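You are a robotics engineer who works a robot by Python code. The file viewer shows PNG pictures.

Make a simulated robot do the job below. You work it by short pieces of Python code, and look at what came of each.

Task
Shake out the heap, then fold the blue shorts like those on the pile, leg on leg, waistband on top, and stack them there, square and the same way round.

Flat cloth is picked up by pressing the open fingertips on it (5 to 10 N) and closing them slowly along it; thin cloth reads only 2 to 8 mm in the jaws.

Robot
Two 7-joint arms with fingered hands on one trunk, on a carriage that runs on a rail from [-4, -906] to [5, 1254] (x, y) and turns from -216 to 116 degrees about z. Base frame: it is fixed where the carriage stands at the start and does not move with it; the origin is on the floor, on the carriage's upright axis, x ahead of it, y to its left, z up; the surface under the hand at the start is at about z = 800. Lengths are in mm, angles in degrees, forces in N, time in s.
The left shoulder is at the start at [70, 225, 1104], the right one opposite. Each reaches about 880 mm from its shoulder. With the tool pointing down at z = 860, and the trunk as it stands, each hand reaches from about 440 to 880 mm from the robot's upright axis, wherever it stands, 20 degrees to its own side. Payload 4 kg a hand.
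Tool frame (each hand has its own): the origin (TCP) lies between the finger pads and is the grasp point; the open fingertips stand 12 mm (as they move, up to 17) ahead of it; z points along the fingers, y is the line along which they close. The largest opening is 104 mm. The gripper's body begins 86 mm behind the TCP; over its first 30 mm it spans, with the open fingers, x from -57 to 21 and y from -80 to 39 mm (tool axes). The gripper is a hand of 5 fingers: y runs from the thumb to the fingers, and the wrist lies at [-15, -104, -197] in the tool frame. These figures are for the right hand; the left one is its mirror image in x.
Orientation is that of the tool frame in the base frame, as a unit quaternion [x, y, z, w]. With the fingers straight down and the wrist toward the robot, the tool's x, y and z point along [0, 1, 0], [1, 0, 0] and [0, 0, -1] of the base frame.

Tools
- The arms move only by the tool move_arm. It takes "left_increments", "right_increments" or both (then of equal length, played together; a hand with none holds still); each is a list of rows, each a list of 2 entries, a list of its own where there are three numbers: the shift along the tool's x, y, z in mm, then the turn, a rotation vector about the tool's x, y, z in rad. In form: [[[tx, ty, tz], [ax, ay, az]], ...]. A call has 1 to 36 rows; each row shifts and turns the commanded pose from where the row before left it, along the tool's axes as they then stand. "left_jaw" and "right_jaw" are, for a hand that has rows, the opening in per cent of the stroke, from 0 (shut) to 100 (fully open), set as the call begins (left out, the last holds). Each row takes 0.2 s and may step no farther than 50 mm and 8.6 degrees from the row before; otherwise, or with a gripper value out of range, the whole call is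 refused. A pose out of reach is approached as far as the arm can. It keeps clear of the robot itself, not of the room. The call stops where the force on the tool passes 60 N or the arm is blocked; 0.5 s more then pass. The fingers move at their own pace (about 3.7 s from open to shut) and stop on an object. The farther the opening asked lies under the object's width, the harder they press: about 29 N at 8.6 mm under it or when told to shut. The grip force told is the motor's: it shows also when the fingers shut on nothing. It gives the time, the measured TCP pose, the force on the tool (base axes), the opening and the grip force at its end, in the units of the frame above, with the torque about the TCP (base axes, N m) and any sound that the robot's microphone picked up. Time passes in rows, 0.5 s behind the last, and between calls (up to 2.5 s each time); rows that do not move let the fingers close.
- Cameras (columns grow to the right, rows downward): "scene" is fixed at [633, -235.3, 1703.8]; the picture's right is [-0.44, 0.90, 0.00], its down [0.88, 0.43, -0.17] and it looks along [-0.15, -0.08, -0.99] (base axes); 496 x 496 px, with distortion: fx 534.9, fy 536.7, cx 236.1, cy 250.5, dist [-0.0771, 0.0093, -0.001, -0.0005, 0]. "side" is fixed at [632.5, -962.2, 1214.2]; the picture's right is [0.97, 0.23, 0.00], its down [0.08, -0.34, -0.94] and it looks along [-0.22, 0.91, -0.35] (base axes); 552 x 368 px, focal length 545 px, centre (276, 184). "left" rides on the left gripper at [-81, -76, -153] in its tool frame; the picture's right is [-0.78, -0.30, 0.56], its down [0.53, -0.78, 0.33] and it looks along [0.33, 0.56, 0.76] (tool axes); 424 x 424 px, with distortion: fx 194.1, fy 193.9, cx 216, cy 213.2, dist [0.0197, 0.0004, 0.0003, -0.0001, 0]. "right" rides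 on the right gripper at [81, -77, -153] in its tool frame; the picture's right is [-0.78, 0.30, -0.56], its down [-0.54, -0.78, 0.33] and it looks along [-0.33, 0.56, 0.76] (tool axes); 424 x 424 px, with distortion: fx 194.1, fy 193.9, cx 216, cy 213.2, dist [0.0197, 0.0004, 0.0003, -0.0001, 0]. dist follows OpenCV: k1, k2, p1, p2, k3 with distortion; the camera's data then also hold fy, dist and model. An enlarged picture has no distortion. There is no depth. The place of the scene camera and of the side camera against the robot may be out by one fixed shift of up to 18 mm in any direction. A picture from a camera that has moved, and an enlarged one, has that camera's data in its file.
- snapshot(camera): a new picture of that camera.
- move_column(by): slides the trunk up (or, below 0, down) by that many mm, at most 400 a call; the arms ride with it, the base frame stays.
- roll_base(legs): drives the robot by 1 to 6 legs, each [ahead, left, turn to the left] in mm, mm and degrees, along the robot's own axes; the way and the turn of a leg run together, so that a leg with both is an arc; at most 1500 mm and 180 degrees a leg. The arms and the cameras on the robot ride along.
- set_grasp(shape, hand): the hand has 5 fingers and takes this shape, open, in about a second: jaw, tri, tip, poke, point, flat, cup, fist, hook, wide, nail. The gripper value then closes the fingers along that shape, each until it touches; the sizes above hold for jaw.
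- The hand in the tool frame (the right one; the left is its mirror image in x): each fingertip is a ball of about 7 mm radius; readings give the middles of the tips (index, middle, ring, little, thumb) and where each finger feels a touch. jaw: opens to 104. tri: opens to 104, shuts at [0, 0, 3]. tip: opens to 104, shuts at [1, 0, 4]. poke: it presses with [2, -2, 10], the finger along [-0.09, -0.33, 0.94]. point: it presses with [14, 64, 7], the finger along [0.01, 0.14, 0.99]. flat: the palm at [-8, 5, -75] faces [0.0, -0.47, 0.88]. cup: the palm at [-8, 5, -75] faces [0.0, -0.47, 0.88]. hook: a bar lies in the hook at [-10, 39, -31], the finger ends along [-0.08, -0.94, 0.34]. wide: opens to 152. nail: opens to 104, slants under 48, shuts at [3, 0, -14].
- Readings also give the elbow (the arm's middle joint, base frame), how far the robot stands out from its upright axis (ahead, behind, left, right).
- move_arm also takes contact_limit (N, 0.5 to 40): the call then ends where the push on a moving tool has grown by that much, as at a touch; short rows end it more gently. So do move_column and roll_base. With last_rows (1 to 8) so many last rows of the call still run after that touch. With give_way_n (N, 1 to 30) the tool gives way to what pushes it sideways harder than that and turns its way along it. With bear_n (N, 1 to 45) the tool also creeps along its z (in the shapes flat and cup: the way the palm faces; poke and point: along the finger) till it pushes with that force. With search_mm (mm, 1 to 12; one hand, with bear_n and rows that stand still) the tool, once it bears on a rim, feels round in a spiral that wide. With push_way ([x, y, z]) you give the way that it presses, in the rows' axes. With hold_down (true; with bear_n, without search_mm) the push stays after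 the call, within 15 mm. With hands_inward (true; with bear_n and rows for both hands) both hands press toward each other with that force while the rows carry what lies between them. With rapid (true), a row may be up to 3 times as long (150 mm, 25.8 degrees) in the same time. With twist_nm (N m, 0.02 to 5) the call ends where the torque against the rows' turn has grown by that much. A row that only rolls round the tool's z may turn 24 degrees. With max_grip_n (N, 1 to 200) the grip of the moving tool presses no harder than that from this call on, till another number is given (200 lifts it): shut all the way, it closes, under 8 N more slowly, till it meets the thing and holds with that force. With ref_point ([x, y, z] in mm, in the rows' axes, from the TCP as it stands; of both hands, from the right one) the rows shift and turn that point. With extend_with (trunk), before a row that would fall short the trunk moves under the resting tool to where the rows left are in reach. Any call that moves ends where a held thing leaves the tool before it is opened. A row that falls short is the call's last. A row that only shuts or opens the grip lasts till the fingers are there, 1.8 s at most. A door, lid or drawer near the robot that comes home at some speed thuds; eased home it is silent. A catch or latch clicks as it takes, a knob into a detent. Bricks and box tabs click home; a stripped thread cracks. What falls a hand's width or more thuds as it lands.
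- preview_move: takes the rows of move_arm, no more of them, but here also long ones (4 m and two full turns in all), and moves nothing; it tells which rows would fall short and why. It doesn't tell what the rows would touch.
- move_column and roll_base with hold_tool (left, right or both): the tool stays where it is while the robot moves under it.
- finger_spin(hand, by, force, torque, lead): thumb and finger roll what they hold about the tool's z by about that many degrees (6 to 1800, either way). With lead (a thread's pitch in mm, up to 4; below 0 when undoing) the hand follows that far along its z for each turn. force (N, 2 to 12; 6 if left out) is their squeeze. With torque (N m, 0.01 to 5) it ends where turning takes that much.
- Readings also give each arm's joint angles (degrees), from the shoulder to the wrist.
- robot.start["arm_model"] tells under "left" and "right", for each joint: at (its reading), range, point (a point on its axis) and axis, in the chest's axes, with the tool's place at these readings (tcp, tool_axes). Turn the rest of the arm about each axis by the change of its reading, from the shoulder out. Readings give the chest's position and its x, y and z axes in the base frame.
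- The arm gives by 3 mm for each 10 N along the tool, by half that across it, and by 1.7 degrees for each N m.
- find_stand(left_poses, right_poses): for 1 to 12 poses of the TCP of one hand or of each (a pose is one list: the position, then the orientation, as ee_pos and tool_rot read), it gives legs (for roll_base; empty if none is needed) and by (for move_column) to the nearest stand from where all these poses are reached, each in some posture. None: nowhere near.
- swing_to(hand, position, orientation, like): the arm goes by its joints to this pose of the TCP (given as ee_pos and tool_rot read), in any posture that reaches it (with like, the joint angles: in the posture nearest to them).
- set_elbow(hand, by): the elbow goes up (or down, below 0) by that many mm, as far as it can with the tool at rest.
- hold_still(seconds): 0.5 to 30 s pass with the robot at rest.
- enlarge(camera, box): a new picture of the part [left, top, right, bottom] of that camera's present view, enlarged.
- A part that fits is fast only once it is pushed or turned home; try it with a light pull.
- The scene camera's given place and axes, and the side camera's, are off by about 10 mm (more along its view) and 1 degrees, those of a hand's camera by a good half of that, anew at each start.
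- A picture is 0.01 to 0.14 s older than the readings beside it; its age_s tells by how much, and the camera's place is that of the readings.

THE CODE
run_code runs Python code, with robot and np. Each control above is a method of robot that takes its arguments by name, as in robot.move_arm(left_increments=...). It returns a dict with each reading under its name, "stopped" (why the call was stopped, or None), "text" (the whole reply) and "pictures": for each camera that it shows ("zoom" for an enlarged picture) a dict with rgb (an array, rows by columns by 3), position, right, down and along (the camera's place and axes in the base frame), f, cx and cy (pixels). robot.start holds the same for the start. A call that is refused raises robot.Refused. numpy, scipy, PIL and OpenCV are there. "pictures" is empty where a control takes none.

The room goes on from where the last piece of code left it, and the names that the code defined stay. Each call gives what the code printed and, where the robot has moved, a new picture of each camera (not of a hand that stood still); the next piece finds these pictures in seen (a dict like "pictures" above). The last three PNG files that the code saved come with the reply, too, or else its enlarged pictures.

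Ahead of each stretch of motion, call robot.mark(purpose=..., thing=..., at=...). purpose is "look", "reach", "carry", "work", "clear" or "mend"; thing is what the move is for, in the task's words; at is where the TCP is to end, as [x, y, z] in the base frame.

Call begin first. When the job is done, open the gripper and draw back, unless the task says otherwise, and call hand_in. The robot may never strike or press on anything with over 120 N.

Request:
begin()

```text
The code runs in /workdir/runs/start0.
time: 0.0
left_ee_pos: [621.9, -63.0, 1123.6]
left_tool_rot: [0.707, 0.707, 0.0, 0.0]
left_force: [0.0, 0.0, 0.0]
left_torque: [0.0, 0.0, 0.0]
left_finger_gap: 103.7
left_gripper_force: 0.0
left_shape: jaw
left_fingertips: [[-6.0, 58.3, 2.8], [11.5, 59.8, 3.6], [27.3, 59.8, 0.0], [42.7, 56.5, -19.0], [0.5, -59.1, 1.9]]
left_joint angles: [103.1, 2.2, -69.3, 68.8, 60.4, -98.1, 60.1]
left_elbow: [400.0, 219.0, 1188.0]
right_ee_pos: [385.6, -491.4, 1044.5]
right_tool_rot: [0.707, 0.707, 0.001, -0.001]
right_force: [0.0, 0.0, 0.0]
right_torque: [0.0, 0.0, 0.0]
right_finger_gap: 103.7
right_gripper_force: 0.0
right_shape: jaw
right_fingertips: [[5.8, 57.9, 2.6], [-10.7, 59.4, 3.3], [-28.6, 59.4, -0.1], [-43.0, 56.6, -19.8], [0.1, -59.0, 1.6]]
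right_joint angles: [45.6, 121.7, -38.4, 117.3, 110.4, -53.2, 7.1]
right_elbow: [-39.0, -521.0, 1233.0]
trunk travel left (down, up): [-599.0, 341.0]
robot x, y, heading: [3.3, 4.0, 0.2]
stands out: [700.0, 230.0, 1470.0, 1130.0]
chest position: [-0.0, -0.0, 1104.1]
chest axes: [[1.0, 0.0, 0.0], [0.0, 1.0, 0.0], [0.0, 0.0, 1.0]]
at 0 s; pictures: scene, right, left, side
```

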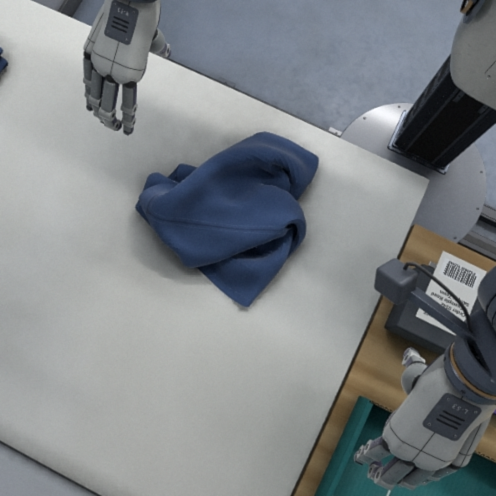

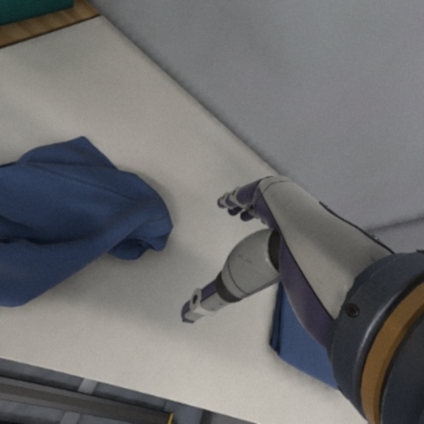

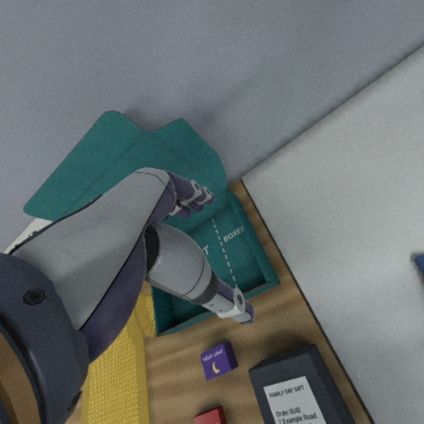

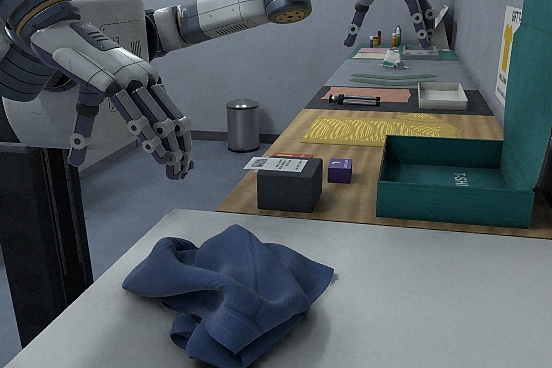

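```python
import os, json
from PIL import Image
s=robot.start
for k,v in s.items():
    if k not in('pictures','text'): print(k,v)
for k,p in s['pictures'].items():
    print(k,{a:(b if a!='rgb' else b.shape) for a,b in p.items()})
print(os.listdir('.'))
print([m for m in dir(robot) if not m.startswith('_')])
z=robot.enlarge(camera='scene',box=[120,110,340,330])
print(z.keys())
z2=robot.enlarge(camera='right',box=[240,250,424,424])
z3=robot.enlarge(camera='side',box=[100,190,360,368])
```

```text
stopped None
time 0.0
left_ee_pos [621.9, -63.0, 1123.6]
left_tool_rot [0.707, 0.707, 0.0, 0.0]
left_force [0.0, 0.0, 0.0]
left_torque [0.0, 0.0, 0.0]
left_finger_gap 103.7
left_gripper_force 0.0
left_shape jaw
left_fingertips [[-6.0, 58.3, 2.8], [11.5, 59.8, 3.6], [27.3, 59.8, 0.0], [42.7, 56.5, -19.0], [0.5, -59.1, 1.9]]
left_joint angles [103.1, 2.2, -69.3, 68.8, 60.4, -98.1, 60.1]
left_elbow [400.0, 219.0, 1188.0]
right_ee_pos [385.6, -491.4, 1044.5]
right_tool_rot [0.707, 0.707, 0.001, -0.001]
right_force [0.0, 0.0, 0.0]
right_torque [0.0, 0.0, 0.0]
right_finger_gap 103.7
right_gripper_force 0.0
right_shape jaw
right_fingertips [[5.8, 57.9, 2.6], [-10.7, 59.4, 3.3], [-28.6, 59.4, -0.1], [-43.0, 56.6, -19.8], [0.1, -59.0, 1.6]]
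right_joint angles [45.6, 121.7, -38.4, 117.3, 110.4, -53.2, 7.1]
right_elbow [-39.0, -521.0, 1233.0]
trunk travel left (down, up) [-599.0, 341.0]
robot x, y, heading [3.3, 4.0, 0.2]
stands out [700.0, 230.0, 1470.0, 1130.0]
chest position [-0.0, -0.0, 1104.1]
chest axes [[1.0, 0.0, 0.0], [0.0, 1.0, 0.0], [0.0, 0.0, 1.0]]
arm_model {'left': {'at': [103.09, 2.17, -69.34, 68.82, 60.4, -98.13, 60.14], 'range': [[-66.0, 170.0], [-23.0, 147.0], [-147.0, 147.0], [2.0, 144.0], [-164.0, 164.0], [-115.0, 115.0], [-172.0, 172.0]], 'point': [[70.0, 155.0, 0.0], [70.0, 225.0, 0.0], [169.2, 228.9, 23.1], [400.0, 219.2, 84.0], [450.1, 138.7, 127.6], [517.4, -48.0, 216.8], [550.5, -48.0, 172.9]], 'axis': [[0.0, -1.0, 0.0], [-0.2265, 0.0, 0.974], [-0.9733, -0.0378, -0.2264], [0.225, -0.3526, -0.9083], [-0.3092, 0.8582, -0.4097], [-0.6923, -0.4985, -0.5217], [-0.6017, -0.0002, 0.7987]], 'slides': [False, False, False, False, False, False, False], 'tcp': [621.8, -63.0, 19.5], 'tool_axes': [[-0.0007, 1.0, -0.0003], [1.0, 0.0007, -0.0001], [-0.0001, -0.0003, -1.0]]}, 'right': {'at': [45.58, 121.74, -38.35, 117.27, 110.36, -53.22, 7.14], 'range': [[-66.0, 170.0], [-23.0, 147.0], [-147.0, 147.0], [2.0, 144.0], [-164.0, 164.0], [-115.0, 115.0], [-172.0, 172.0]], 'point': [[70.0, -155.0, 0.0], [70.0, -225.0, 0.0], [31.6, -311.8, 37.6], [-39.3, -520.7, 129.0], [64.4, -528.6, 137.4], [281.0, -506.9, 137.6], [314.1, -506.8, 93.7]], 'axis': [[0.0, -1.0, 0.0], [-0.6999, 0.0, -0.7142], [-0.3757, -0.8505, 0.3682], [-0.0421, 0.4125, 0.91], [0.995, 0.0996, 0.0009], [0.0993, -0.9924, 0.0722], [0.6022, 0.0022, -0.7983]], 'slides': [False, False, False, False, False, False, False], 'tcp': [385.5, -491.4, -59.6], 'tool_axes': [[0.0, 1.0, 0.0027], [1.0, 0.0, 0.0005], [0.0005, 0.0027, -1.0]]}}
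scene {'position': array([ 633. , -235.3, 1703.8]), 'right': array([-0.4398,  0.8981,  0.    ]), 'down': array([ 0.8848,  0.4333, -0.1715]), 'along': array([-0.154 , -0.0754, -0.9852]), 'f': 534.9, 'cx': 236.1, 'cy': 250.5, 'fy': 536.7, 'dist': array([-0.0771,  0.0093, -0.001 , -0.0005,  0.    ]), 'model': 'radial', 'age_s': 0.069, 'rgb': (496, 496, 3)}
right {'position': array([ 308.9, -411.1, 1197.8]), 'right': array([ 0.2975, -0.7774,  0.5541]), 'down': array([-0.7773, -0.5344, -0.3323]), 'along': array([ 0.5544, -0.3318, -0.7632]), 'f': 194.1, 'cx': 216.0, 'cy': 213.2, 'fy': 193.9, 'dist': array([ 0.0197,  0.0004,  0.0003, -0.0001,  0.    ]), 'model': 'radial', 'age_s': 0.033, 'rgb': (424, 424, 3)}
left {'position': array([ 546.1, -144.8, 1275.8]), 'right': array([-0.2964, -0.7767, -0.5558]), 'down': array([-0.7784,  0.5336, -0.3306]), 'along': array([ 0.5534,  0.3347, -0.7627]), 'f': 194.1, 'cx': 216.0, 'cy': 213.2, 'fy': 193.9, 'dist': array([ 0.0197,  0.0004,  0.0003, -0.0001,  0.    ]), 'model': 'radial', 'age_s': 0.026, 'rgb': (424, 424, 3)}
side {'position': array([ 632.5, -962.2, 1214.2]), 'right': array([0.9722, 0.2343, 0.    ]), 'down': array([ 0.0815, -0.3382, -0.9376]), 'along': array([-0.2197,  0.9115, -0.3478]), 'f': 545.0, 'cx': 276.0, 'cy': 184.0, 'age_s': 0.063, 'rgb': (368, 552, 3)}
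['now.json', '.link', '.new', '.mark', '.shown', 'printed.txt', 'pics']
['Refused', 'start']
dict_keys(['stopped', 'text', '2.24 times; it has an f, cx and cy of its own', 'pictures'])
at 0 s; pictures: 002_zoom.png, 003_zoom.png, 004_zoom.png
```

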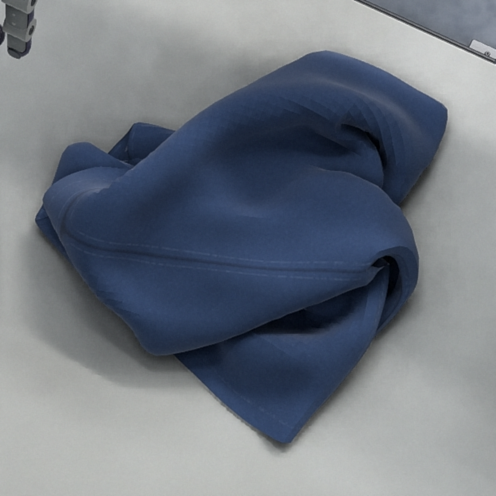

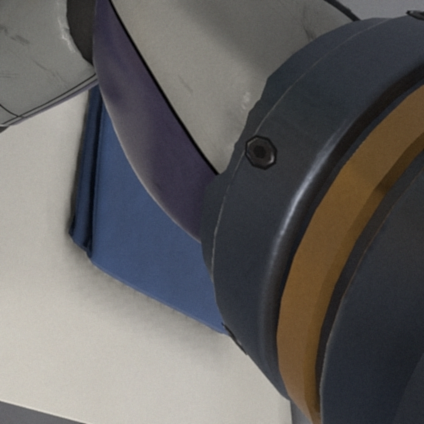

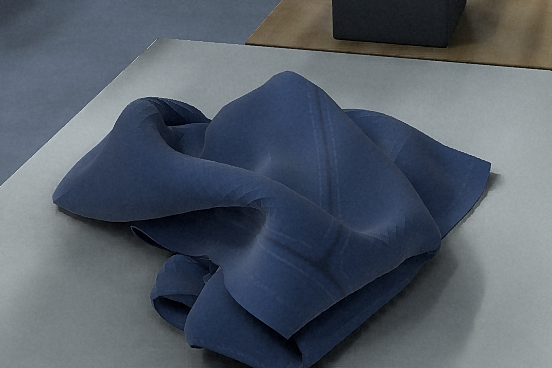

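```python
import cv2
from scipy.spatial.transform import Rotation as Rot, Slerp
def K(p): return np.array([[p['f'],0,p['cx']],[0,p.get('fy',p['f']),p['cy']],[0,0,1.]])
def D(p): return np.array(p.get('dist',np.zeros(5)),float)
def RC(p): return np.array([p['right'],p['down'],p['along']],float)
def ray(p,u,v):
    n=cv2.undistortPoints(np.array([[[u,v]]],float),K(p),D(p))[0,0]
    d=RC(p).T@np.array([n[0],n[1],1.]); return d/np.linalg.norm(d)
def onz(p,u,v,z=800):
    d=ray(p,u,v); o=np.array(p['position']); return o+d*(z-o[2])/d[2]
def proj(p,P):
    P=np.atleast_2d(np.array(P,float)); c=(P-np.array(p['position']))@RC(p).T
    x=c[:,0]/c[:,2]; y=c[:,1]/c[:,2]; k=D(p); r2=x*x+y*y
    f=1+k[0]*r2+k[1]*r2*r2+k[4]*r2**3
    xd=x*f+2*k[2]*x*y+k[3]*(r2+2*x*x); yd=y*f+k[2]*(r2+2*y*y)+2*k[3]*x*y
    uv=np.c_[xd*p['f']+p['cx'],yd*p.get('fy',p['f'])+p['cy']]
    uv[c[:,2]<=1]=-1e4
    return uv
def tri(obs):
    A=np.zeros((3,3));b=np.zeros(3);L=[]
    for p,u,v in obs:
        d=ray(p,u,v);o=np.array(p['position']);M=np.eye(3)-np.outer(d,d);A+=M;b+=M@o;L.append((M,o))
    X=np.linalg.solve(A,b); return X,[round(float(np.linalg.norm(M@(X-o))),1) for M,o in L]
def ortho(p,z=800,x0=150,x1=950,y0=-1050,y1=100,s=1.0,grid=100,gain=1.0):
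    # picture: up = +x, left = +y
    ys=np.arange(y1,y0,-1/s); xs=np.arange(x1,x0,-1/s)
    Y,X=np.meshgrid(ys,xs); uv=proj(p,np.c_[X.ravel(),Y.ravel(),np.full(X.size,z)]).astype(np.float32)
    im=cv2.remap(np.ascontiguousarray(p['rgb']),uv[:,0].reshape(X.shape),uv[:,1].reshape(X.shape),cv2.INTER_CUBIC)
    im=np.clip(im.astype(float)*gain,0,255).astype(np.uint8)
    if grid:
        o=im.copy()
        for x in range(int(np.ceil(x0/grid)*grid),int(x1),grid):
            r=int((x1-x)*s); cv2.line(o,(0,r),(im.shape[1],r),(255,255,0),1); cv2.putText(im,str(x),(2,r-2),0,0.4,(255,0,0),1); cv2.putText(o,str(x),(2,r-2),0,0.4,(255,0,0),1)
        for y in range(int(np.ceil(y0/grid)*grid),int(y1),grid):
            c=int((y1-y)*s); cv2.line(o,(c,0),(c,im.shape[0]),(255,255,0),1); cv2.putText(im,str(y),(c+2,12),0,0.4,(255,0,0),1); cv2.putText(o,str(y),(c+2,12),0,0.4,(255,0,0),1)
        im=cv2.addWeighted(im,0.7,o,0.3,0)
    return im
def save(im,n): Image.fromarray(im).save(n)
P0=s['pictures']
save(ortho(P0['scene']),'a.png'); save(ortho(P0['right']),'b.png'); save(ortho(P0['side']),'c.png')
```

```text
at 0 s; pictures: a.png, b.png, c.png
```

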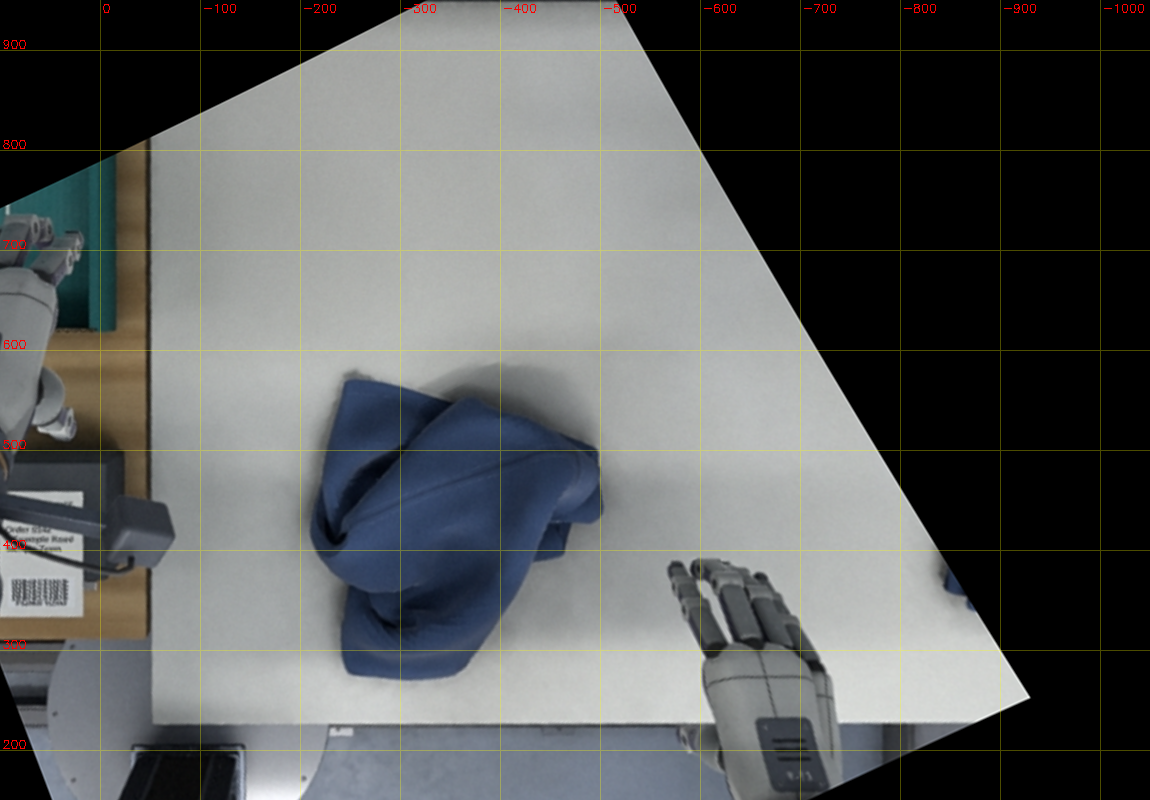

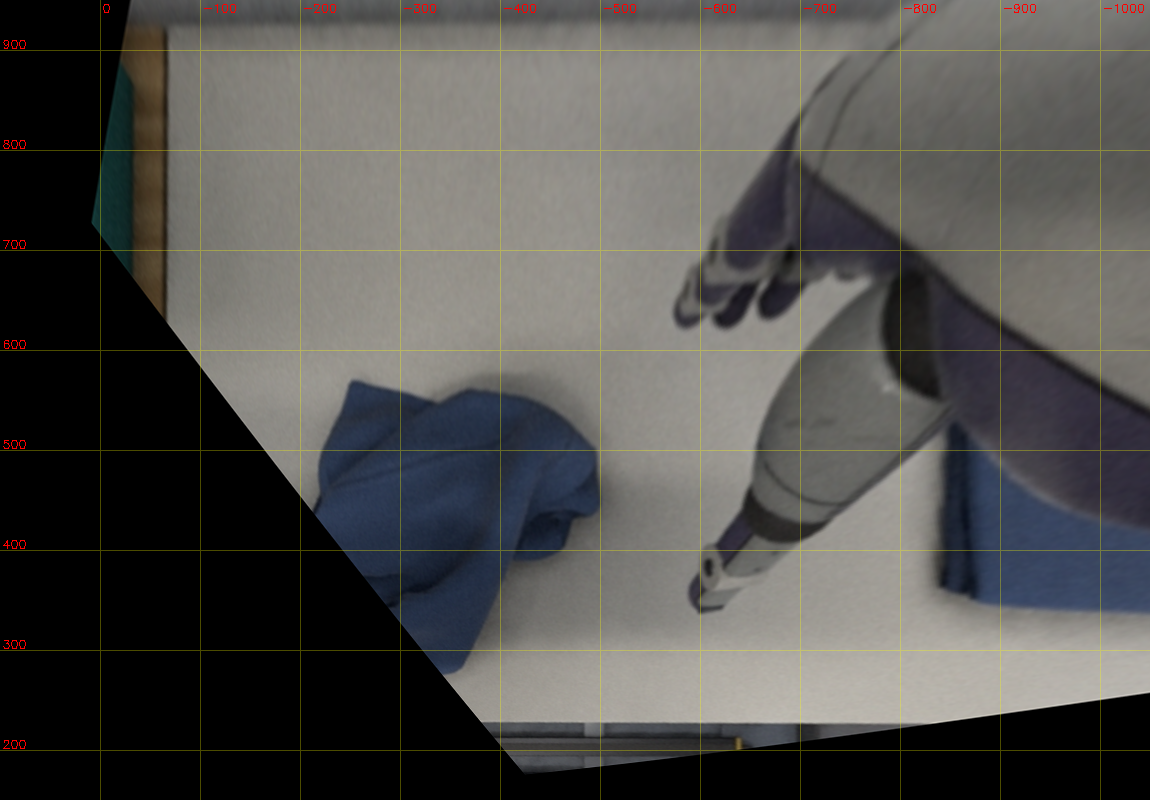

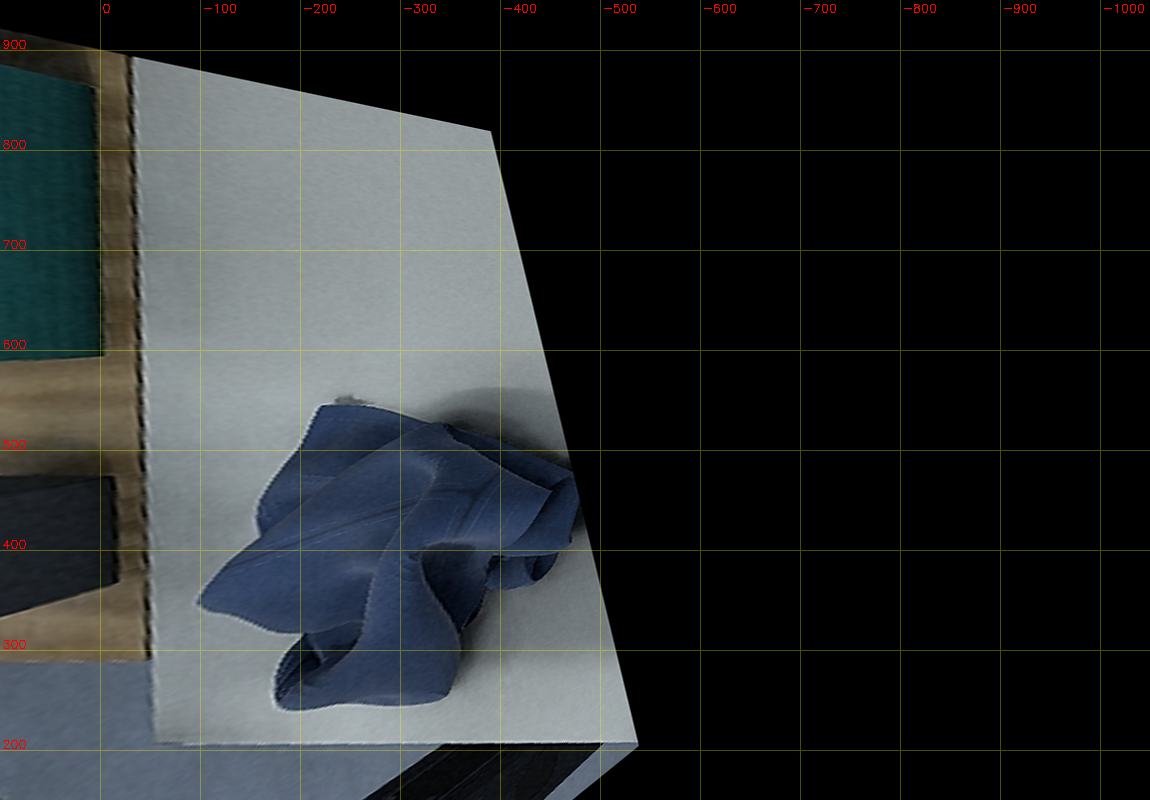

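```python
def zoom(cam,box,name=None,gain=1.0,up=1,gamma=1.0):
    z=robot.enlarge(camera=cam,box=box)['pictures']['zoom']
    im=(np.clip((z['rgb']/255.*gain),0,1)**gamma*255).astype(np.uint8)
    if up!=1: im=cv2.resize(im,None,fx=up,fy=up,interpolation=cv2.INTER_CUBIC)
    if name: save(im,name)
    return z
za=zoom('scene',[125,150,235,260],'a.png',2.0,2)
zb=zoom('side',[150,270,320,368],'b.png',2.2,2)
zc=zoom('right',[0,125,190,315],'c.png',2.2,2)
```

```text
at 0 s; pictures: a.png, b.png, c.png
```

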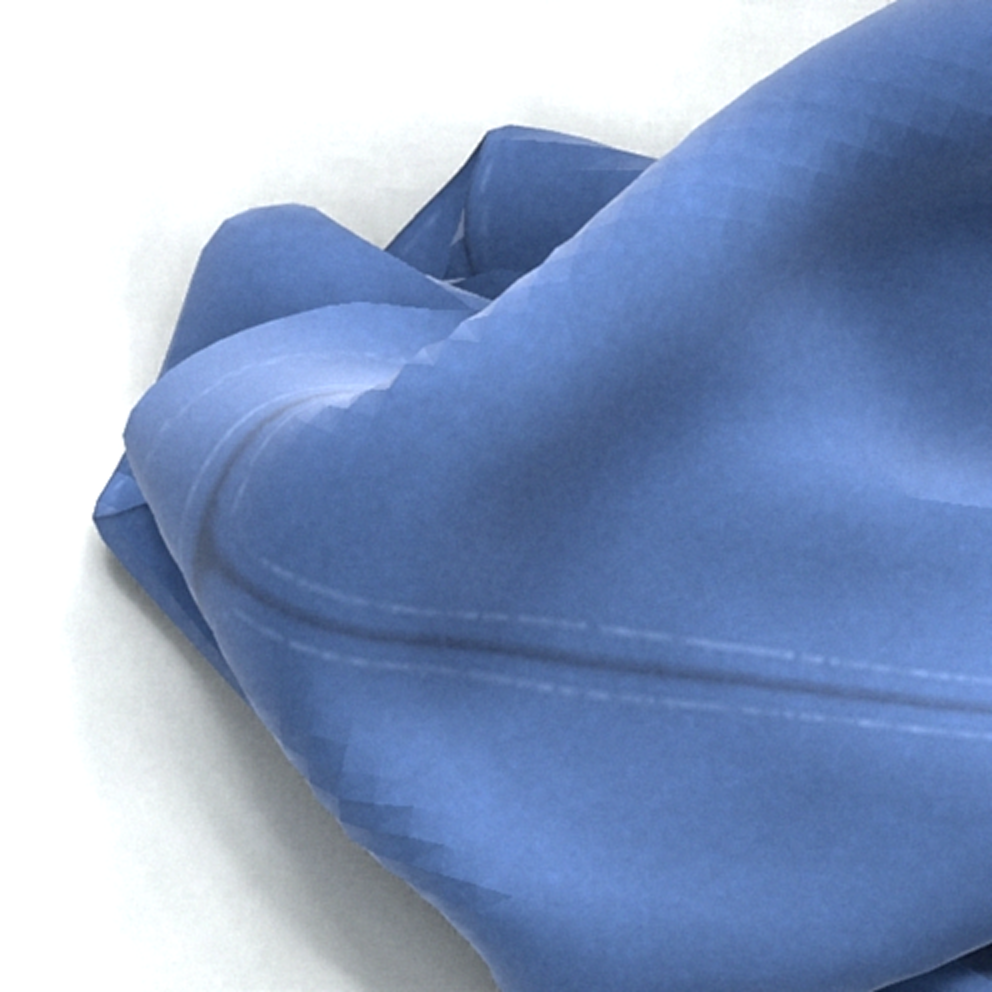

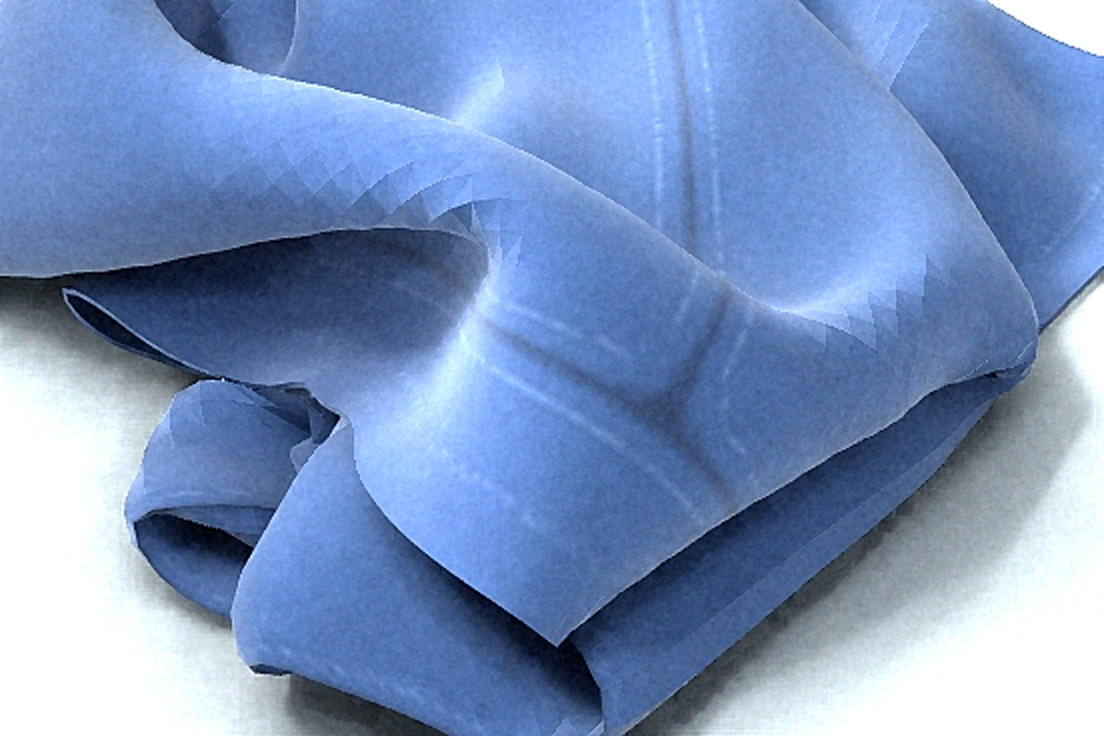

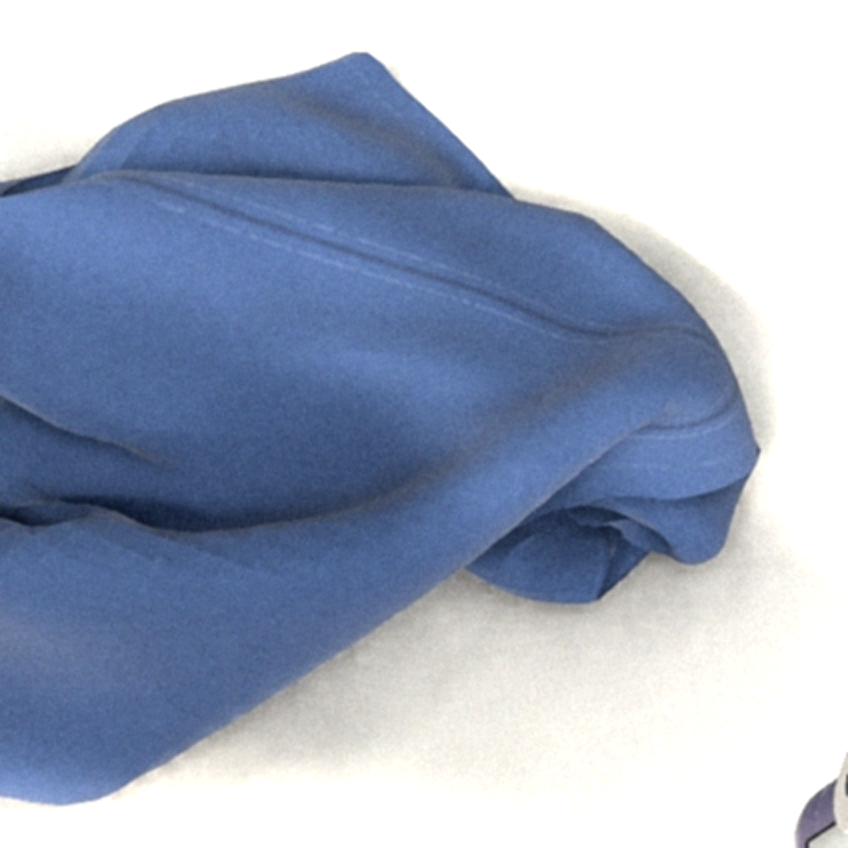

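```python
zd=zoom('scene',[195,205,315,325],'a.png',2.0,2)
ze=zoom('scene',[215,120,335,240],'b.png',2.0,2)
zf=zoom('side',[115,215,345,368],'c.png',2.2,2)
```

```text
at 0 s; pictures: a.png, b.png, c.png
```

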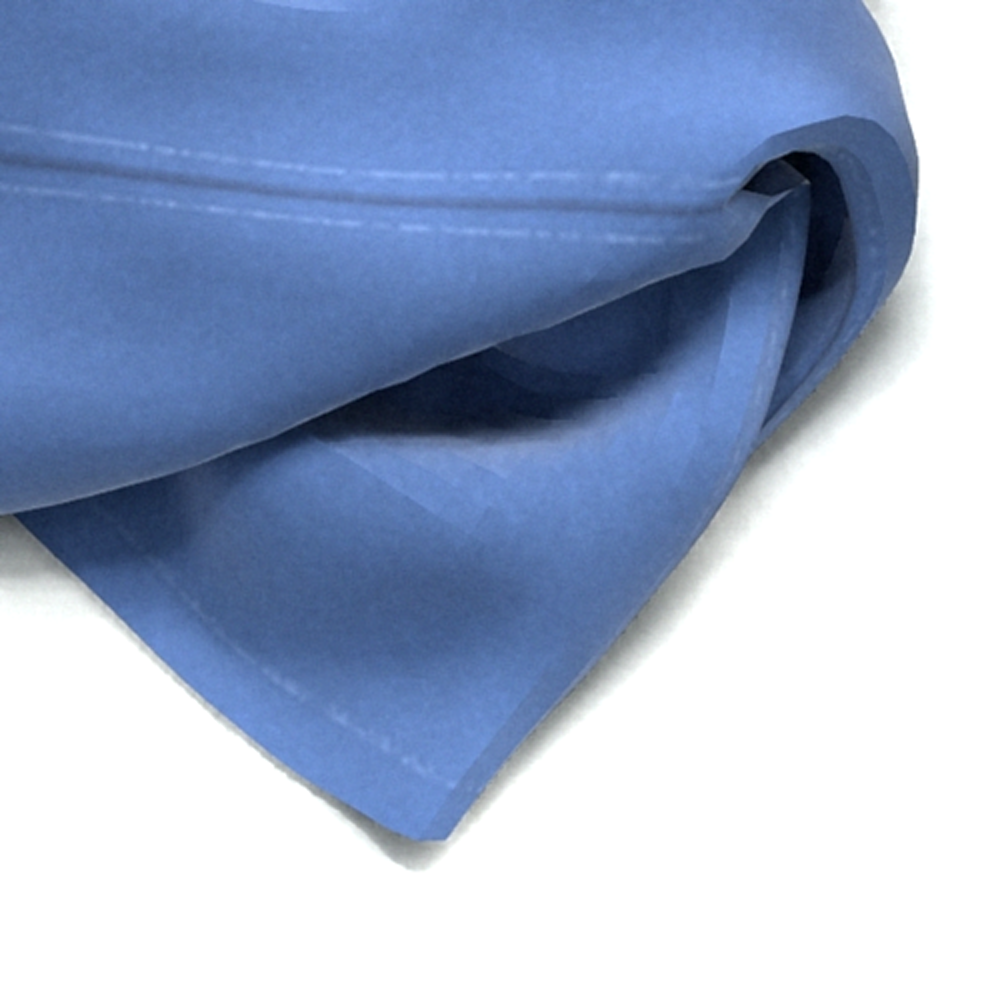

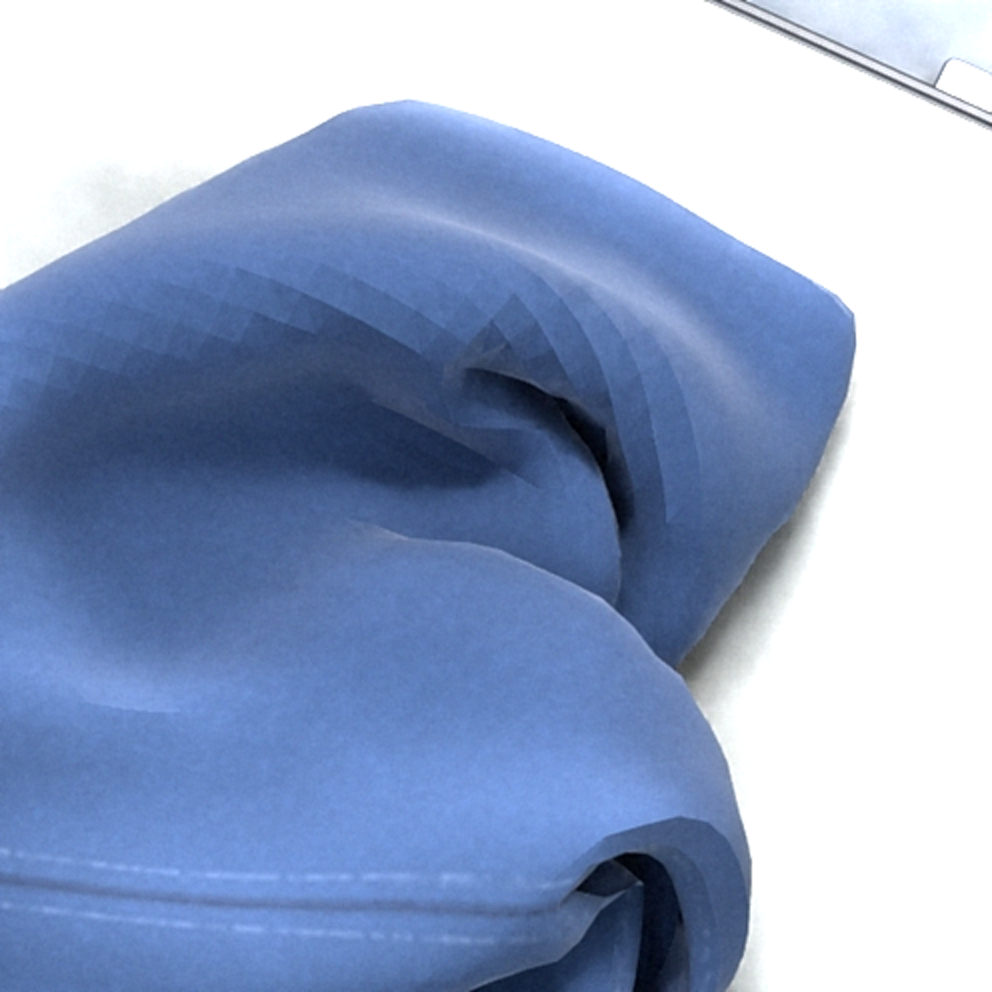

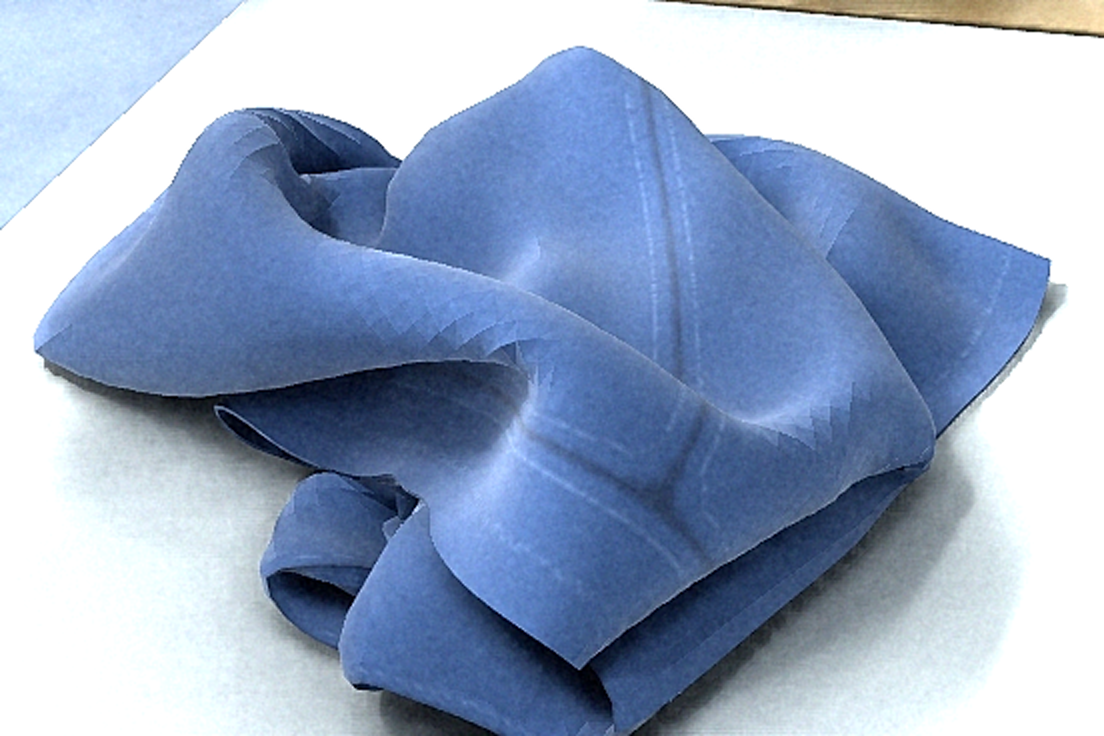

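```python
def h(u,v,up=2): return ((u+0.5)/up-0.5,(v+0.5)/up-0.5)
pts={'T':[(za,205,545),(zf,660,492)],
'foldtop':[(za,125,435),(zf,580,665),(zc,757,450)],
'foldlow':[(za,95,515),(zb,605,736)],
'B':[(za,222,222),(zf,345,680),(zc,712,560)],
'B2':[(za,310,207),(zf,342,640),(zc,680,560)],
'hem':[(za,490,130),(zf,265,570),(zc,598,600)],
'legcorner':[(zd,440,838),(zf,1048,262),(zc,365,53)],
'near':[(ze,400,100),(zf,36,345),(zc,70,803)],
'ridge':[(zd,5,512),(zf,932,440),(zc,590,215)],
}
for k,o in pts.items():
    print(k,*[np.round(x) for x in tri([(p,*h(u,v)) for p,u,v in o])])
    if len(o)==3: print('   scene+right',*[np.round(x) for x in tri([(p,*h(u,v)) for p,u,v in (o[0],o[2])])])
for z in (800,820,840): print('A',z,onz(zf,*h(220,410),z).round())
save(ortho(P0['right'],x0=100,x1=1100,y0=-1800,y1=0,s=0.6),'b.png')
print(robot.find_stand(left_poses=[[450,-250,820,0.707,0.707,0,0]],right_poses=[[450,-600,820,0.707,0.707,0,0]]))
```

```text
T [ 495. -461.  860.] [10. 10.]
foldtop [ 482. -490.  833.] [6. 9. 3.]
   scene+right [ 488. -490.  827.] [0. 0.]
foldlow [ 493. -494.  816.] [10. 10.]
B [ 431. -497.  823.] [10. 12.  2.]
   scene+right [ 438. -499.  807.] [0. 0.]
B2 [ 424. -484.  824.] [ 8. 11.  3.]
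   scene+right [ 430. -484.  813.] [0. 0.]
hem [ 394. -461.  823.] [ 9. 11.  2.]
   scene+right [ 400. -462.  809.] [1. 1.]
legcorner [ 560. -250.  814.] [12. 12.  7.]
   scene+right [ 570. -247.  796.] [4. 4.]
near [ 275. -358.  809.] [ 6. 11.  5.]
   scene+right [ 278. -356.  802.] [1. 1.]
ridge [ 543. -362.  821.] [12. 11. 10.]
   scene+right [ 552. -361.  813.] [9. 9.]
A 800 [ 324. -364.  800.]
A 820 [ 339. -393.  820.]
A 840 [ 354. -422.  840.]
{'stopped': None, 'text': 'legs: [[-0.3, -70.0, 0.0]]\nby: 0.0', 'legs': [[-0.3, -70.0, 0.0]], 'by': 0.0, 'pictures': {}}
at 0 s; pictures: scene, side, b.png
```

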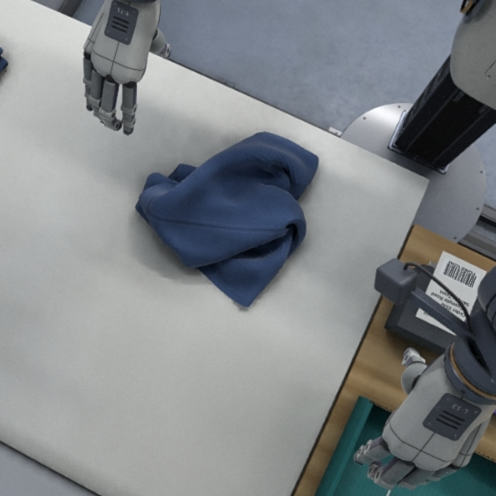

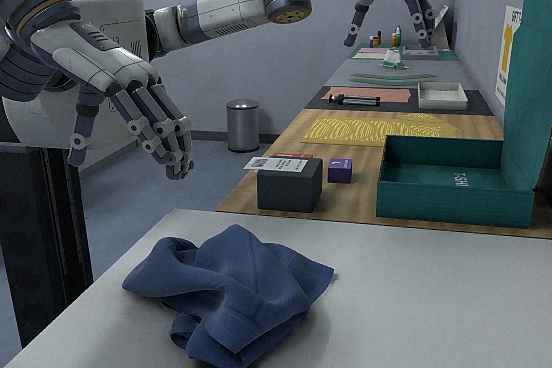

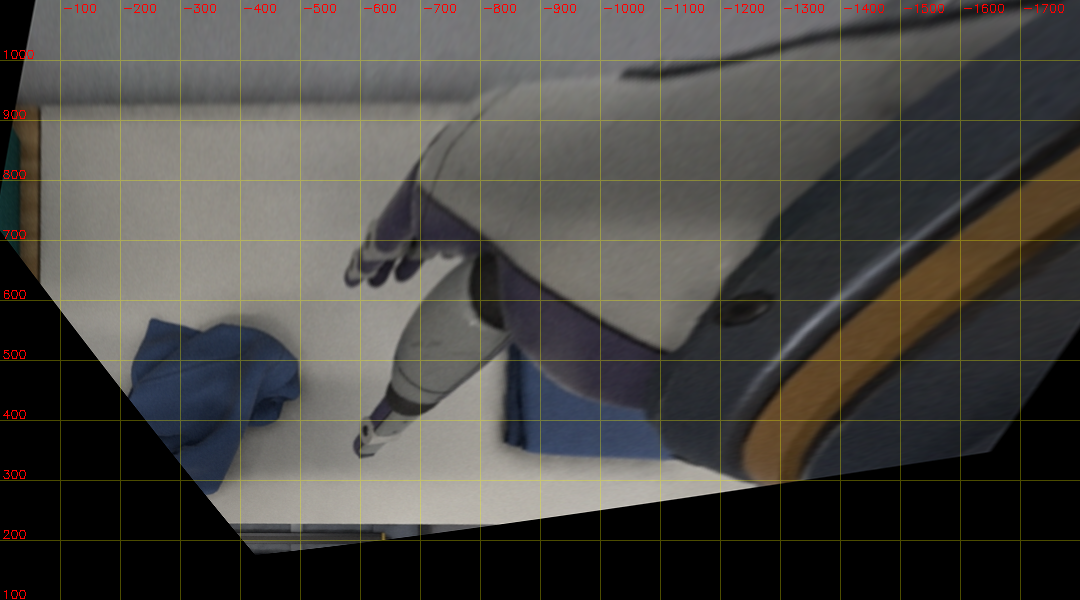

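```python
ST=dict(s)
def upd(r):
    global ST
    for k,v in r.items():
        if k not in('pictures','text'): ST[k]=v
    return r
def brief(r,hands=('left','right')):
    print('t',r.get('time'),'stopped:',r.get('stopped'))
    for hd in hands:
        if hd+'_ee_pos' in r:
            print(' ',hd,r[hd+'_ee_pos'],r[hd+'_tool_rot'],'F',r[hd+'_force'],'gap',r[hd+'_finger_gap'],'gf',r[hd+'_gripper_force'],'q',r[hd+'_joint angles'])
    ex=[k for k in r if k not in s and k not in ('text','pictures')]
    for k in ex: print('  ',k,r[k])
robot.mark(purpose='reach',thing='heap (blue shorts)',at=[386,-941,1044])
r=upd(robot.roll_base(legs=[[0,-450,0]]))
print(r['text'])
```

```text
time: 3.2
left_ee_pos: [620.2, -510.3, 1123.7]
left_tool_rot: [0.705, 0.709, 0.0, 0.0]
left_force: [-0.2, 0.0, 0.0]
left_torque: [-0.01, -0.03, 0.0]
left_finger_gap: 103.7
left_gripper_force: 0.0
left_shape: jaw
left_fingertips: [[-6.0, 58.3, 2.8], [11.5, 59.8, 3.6], [27.3, 59.8, 0.0], [42.7, 56.5, -19.0], [0.5, -59.1, 1.9]]
left_joint angles: [103.1, 2.2, -69.3, 68.8, 60.4, -98.1, 60.1]
left_elbow: [397.0, -229.0, 1188.0]
right_ee_pos: [385.9, -939.8, 1044.4]
right_tool_rot: [0.705, 0.709, 0.001, -0.001]
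right_force: [-0.2, 0.0, -0.6]
right_torque: [0.02, -0.07, -0.01]
right_finger_gap: 103.7
right_gripper_force: 0.2
right_shape: jaw
right_fingertips: [[5.8, 57.9, 2.6], [-10.7, 59.4, 3.3], [-28.6, 59.4, -0.1], [-43.0, 56.6, -19.8], [0.1, -59.0, 1.6]]
right_joint angles: [45.6, 121.7, -38.3, 117.3, 110.4, -53.2, 7.1]
right_elbow: [-39.0, -971.0, 1233.0]
trunk travel left (down, up): [-599.0, 341.0]
robot x, y, heading: [1.1, -452.7, 0.3]
stands out: [700.0, 230.0, 1920.0, 680.0]
chest position: [-2.0, -450.2, 1104.1]
chest axes: [[1.0, 0.0046, 0.0001], [-0.0046, 1.0, 0.0003], [-0.0001, -0.0003, 1.0]]
at 3 s; pictures: scene, right, left, side
```

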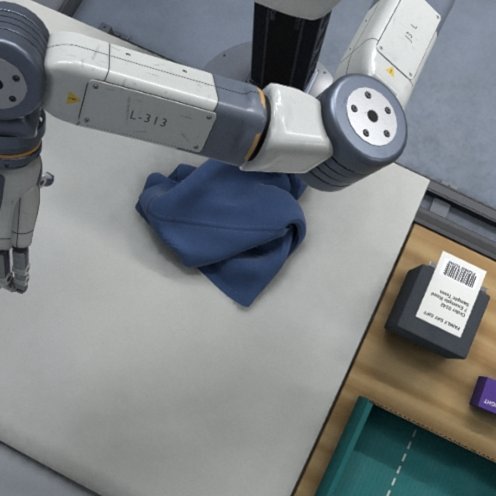

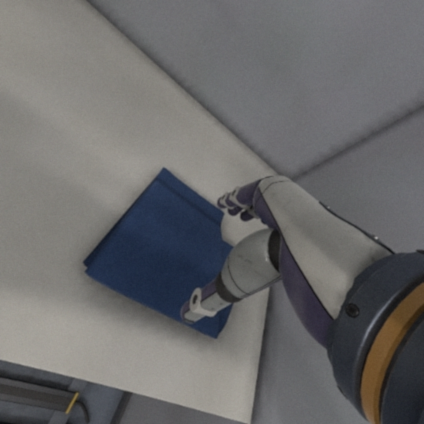

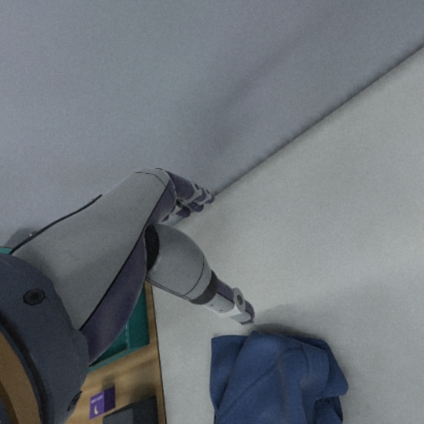

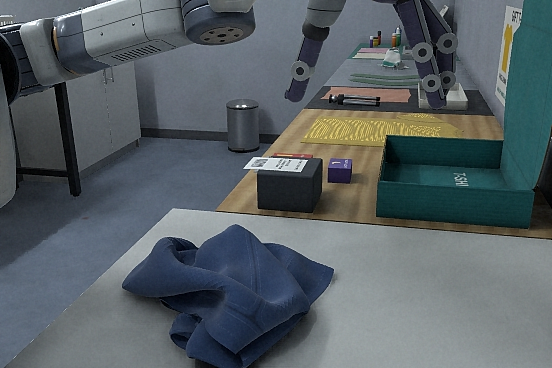

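```python
P1=dict(seen)
zp=zoom('right',[75,160,255,340],'a.png',2.0,2)
save(ortho(zp,z=820,x0=280,x1=680,y0=-1200,y1=-780,s=2.2,grid=50,gain=2.0),'b.png')
zl=zoom('left',[200,290,360,424],'c.png',2.0,2)
```

```text
at 3 s; pictures: a.png, b.png, c.png
```

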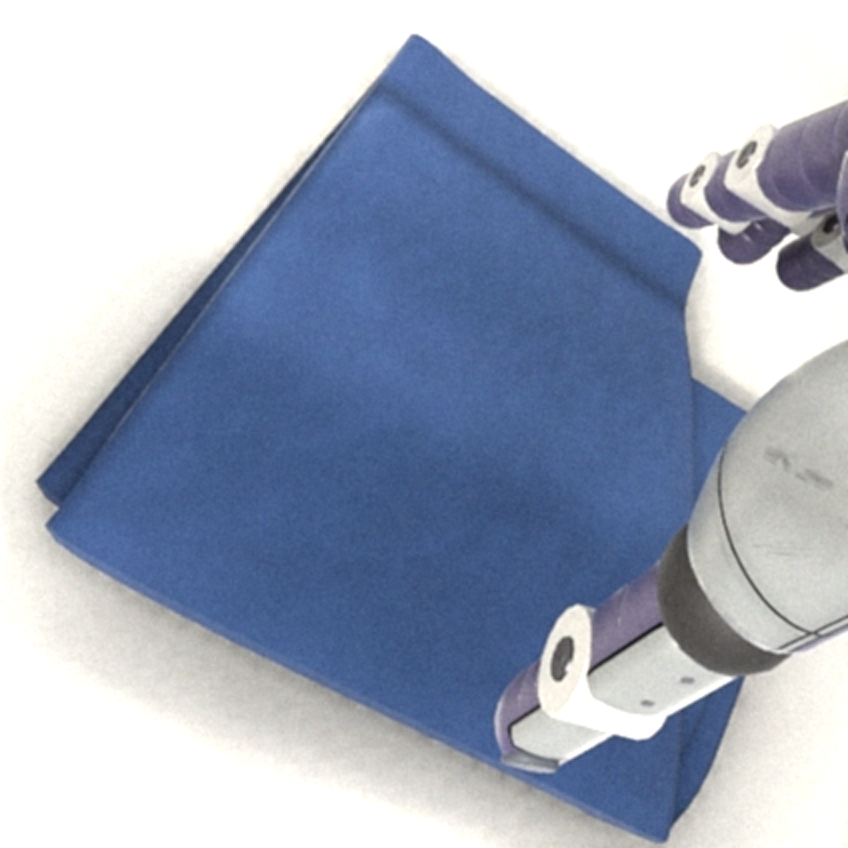

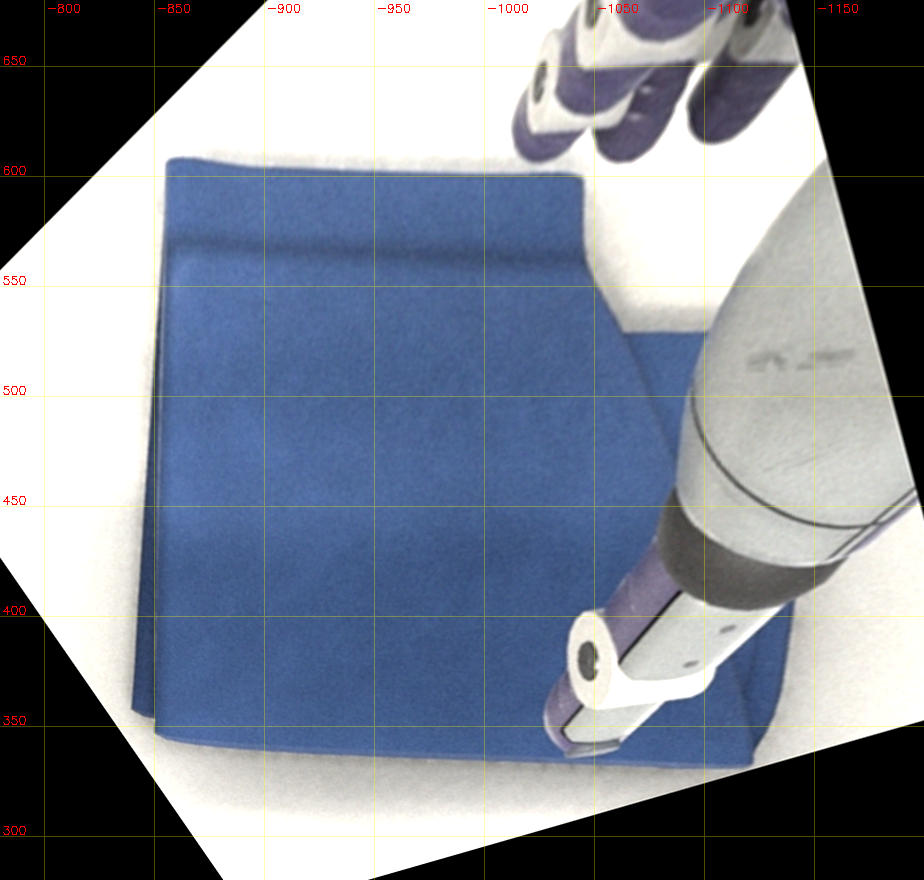

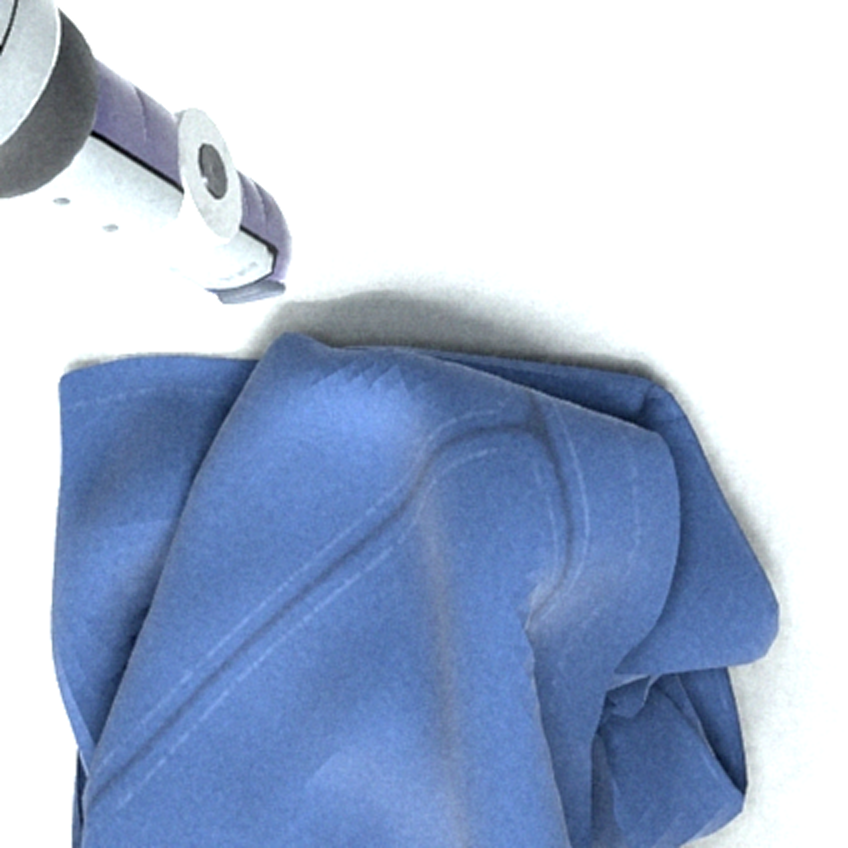

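```python
zA=zoom('side',[150,285,242,347],'a.png',2.4,2)
zs2=zoom('side',[270,0,470,133],'b.png',1.5,2)
zc2=zoom('scene',[0,150,150,300],'c.png',1.2,2)
```

```text
at 3 s; pictures: a.png, b.png, c.png
```

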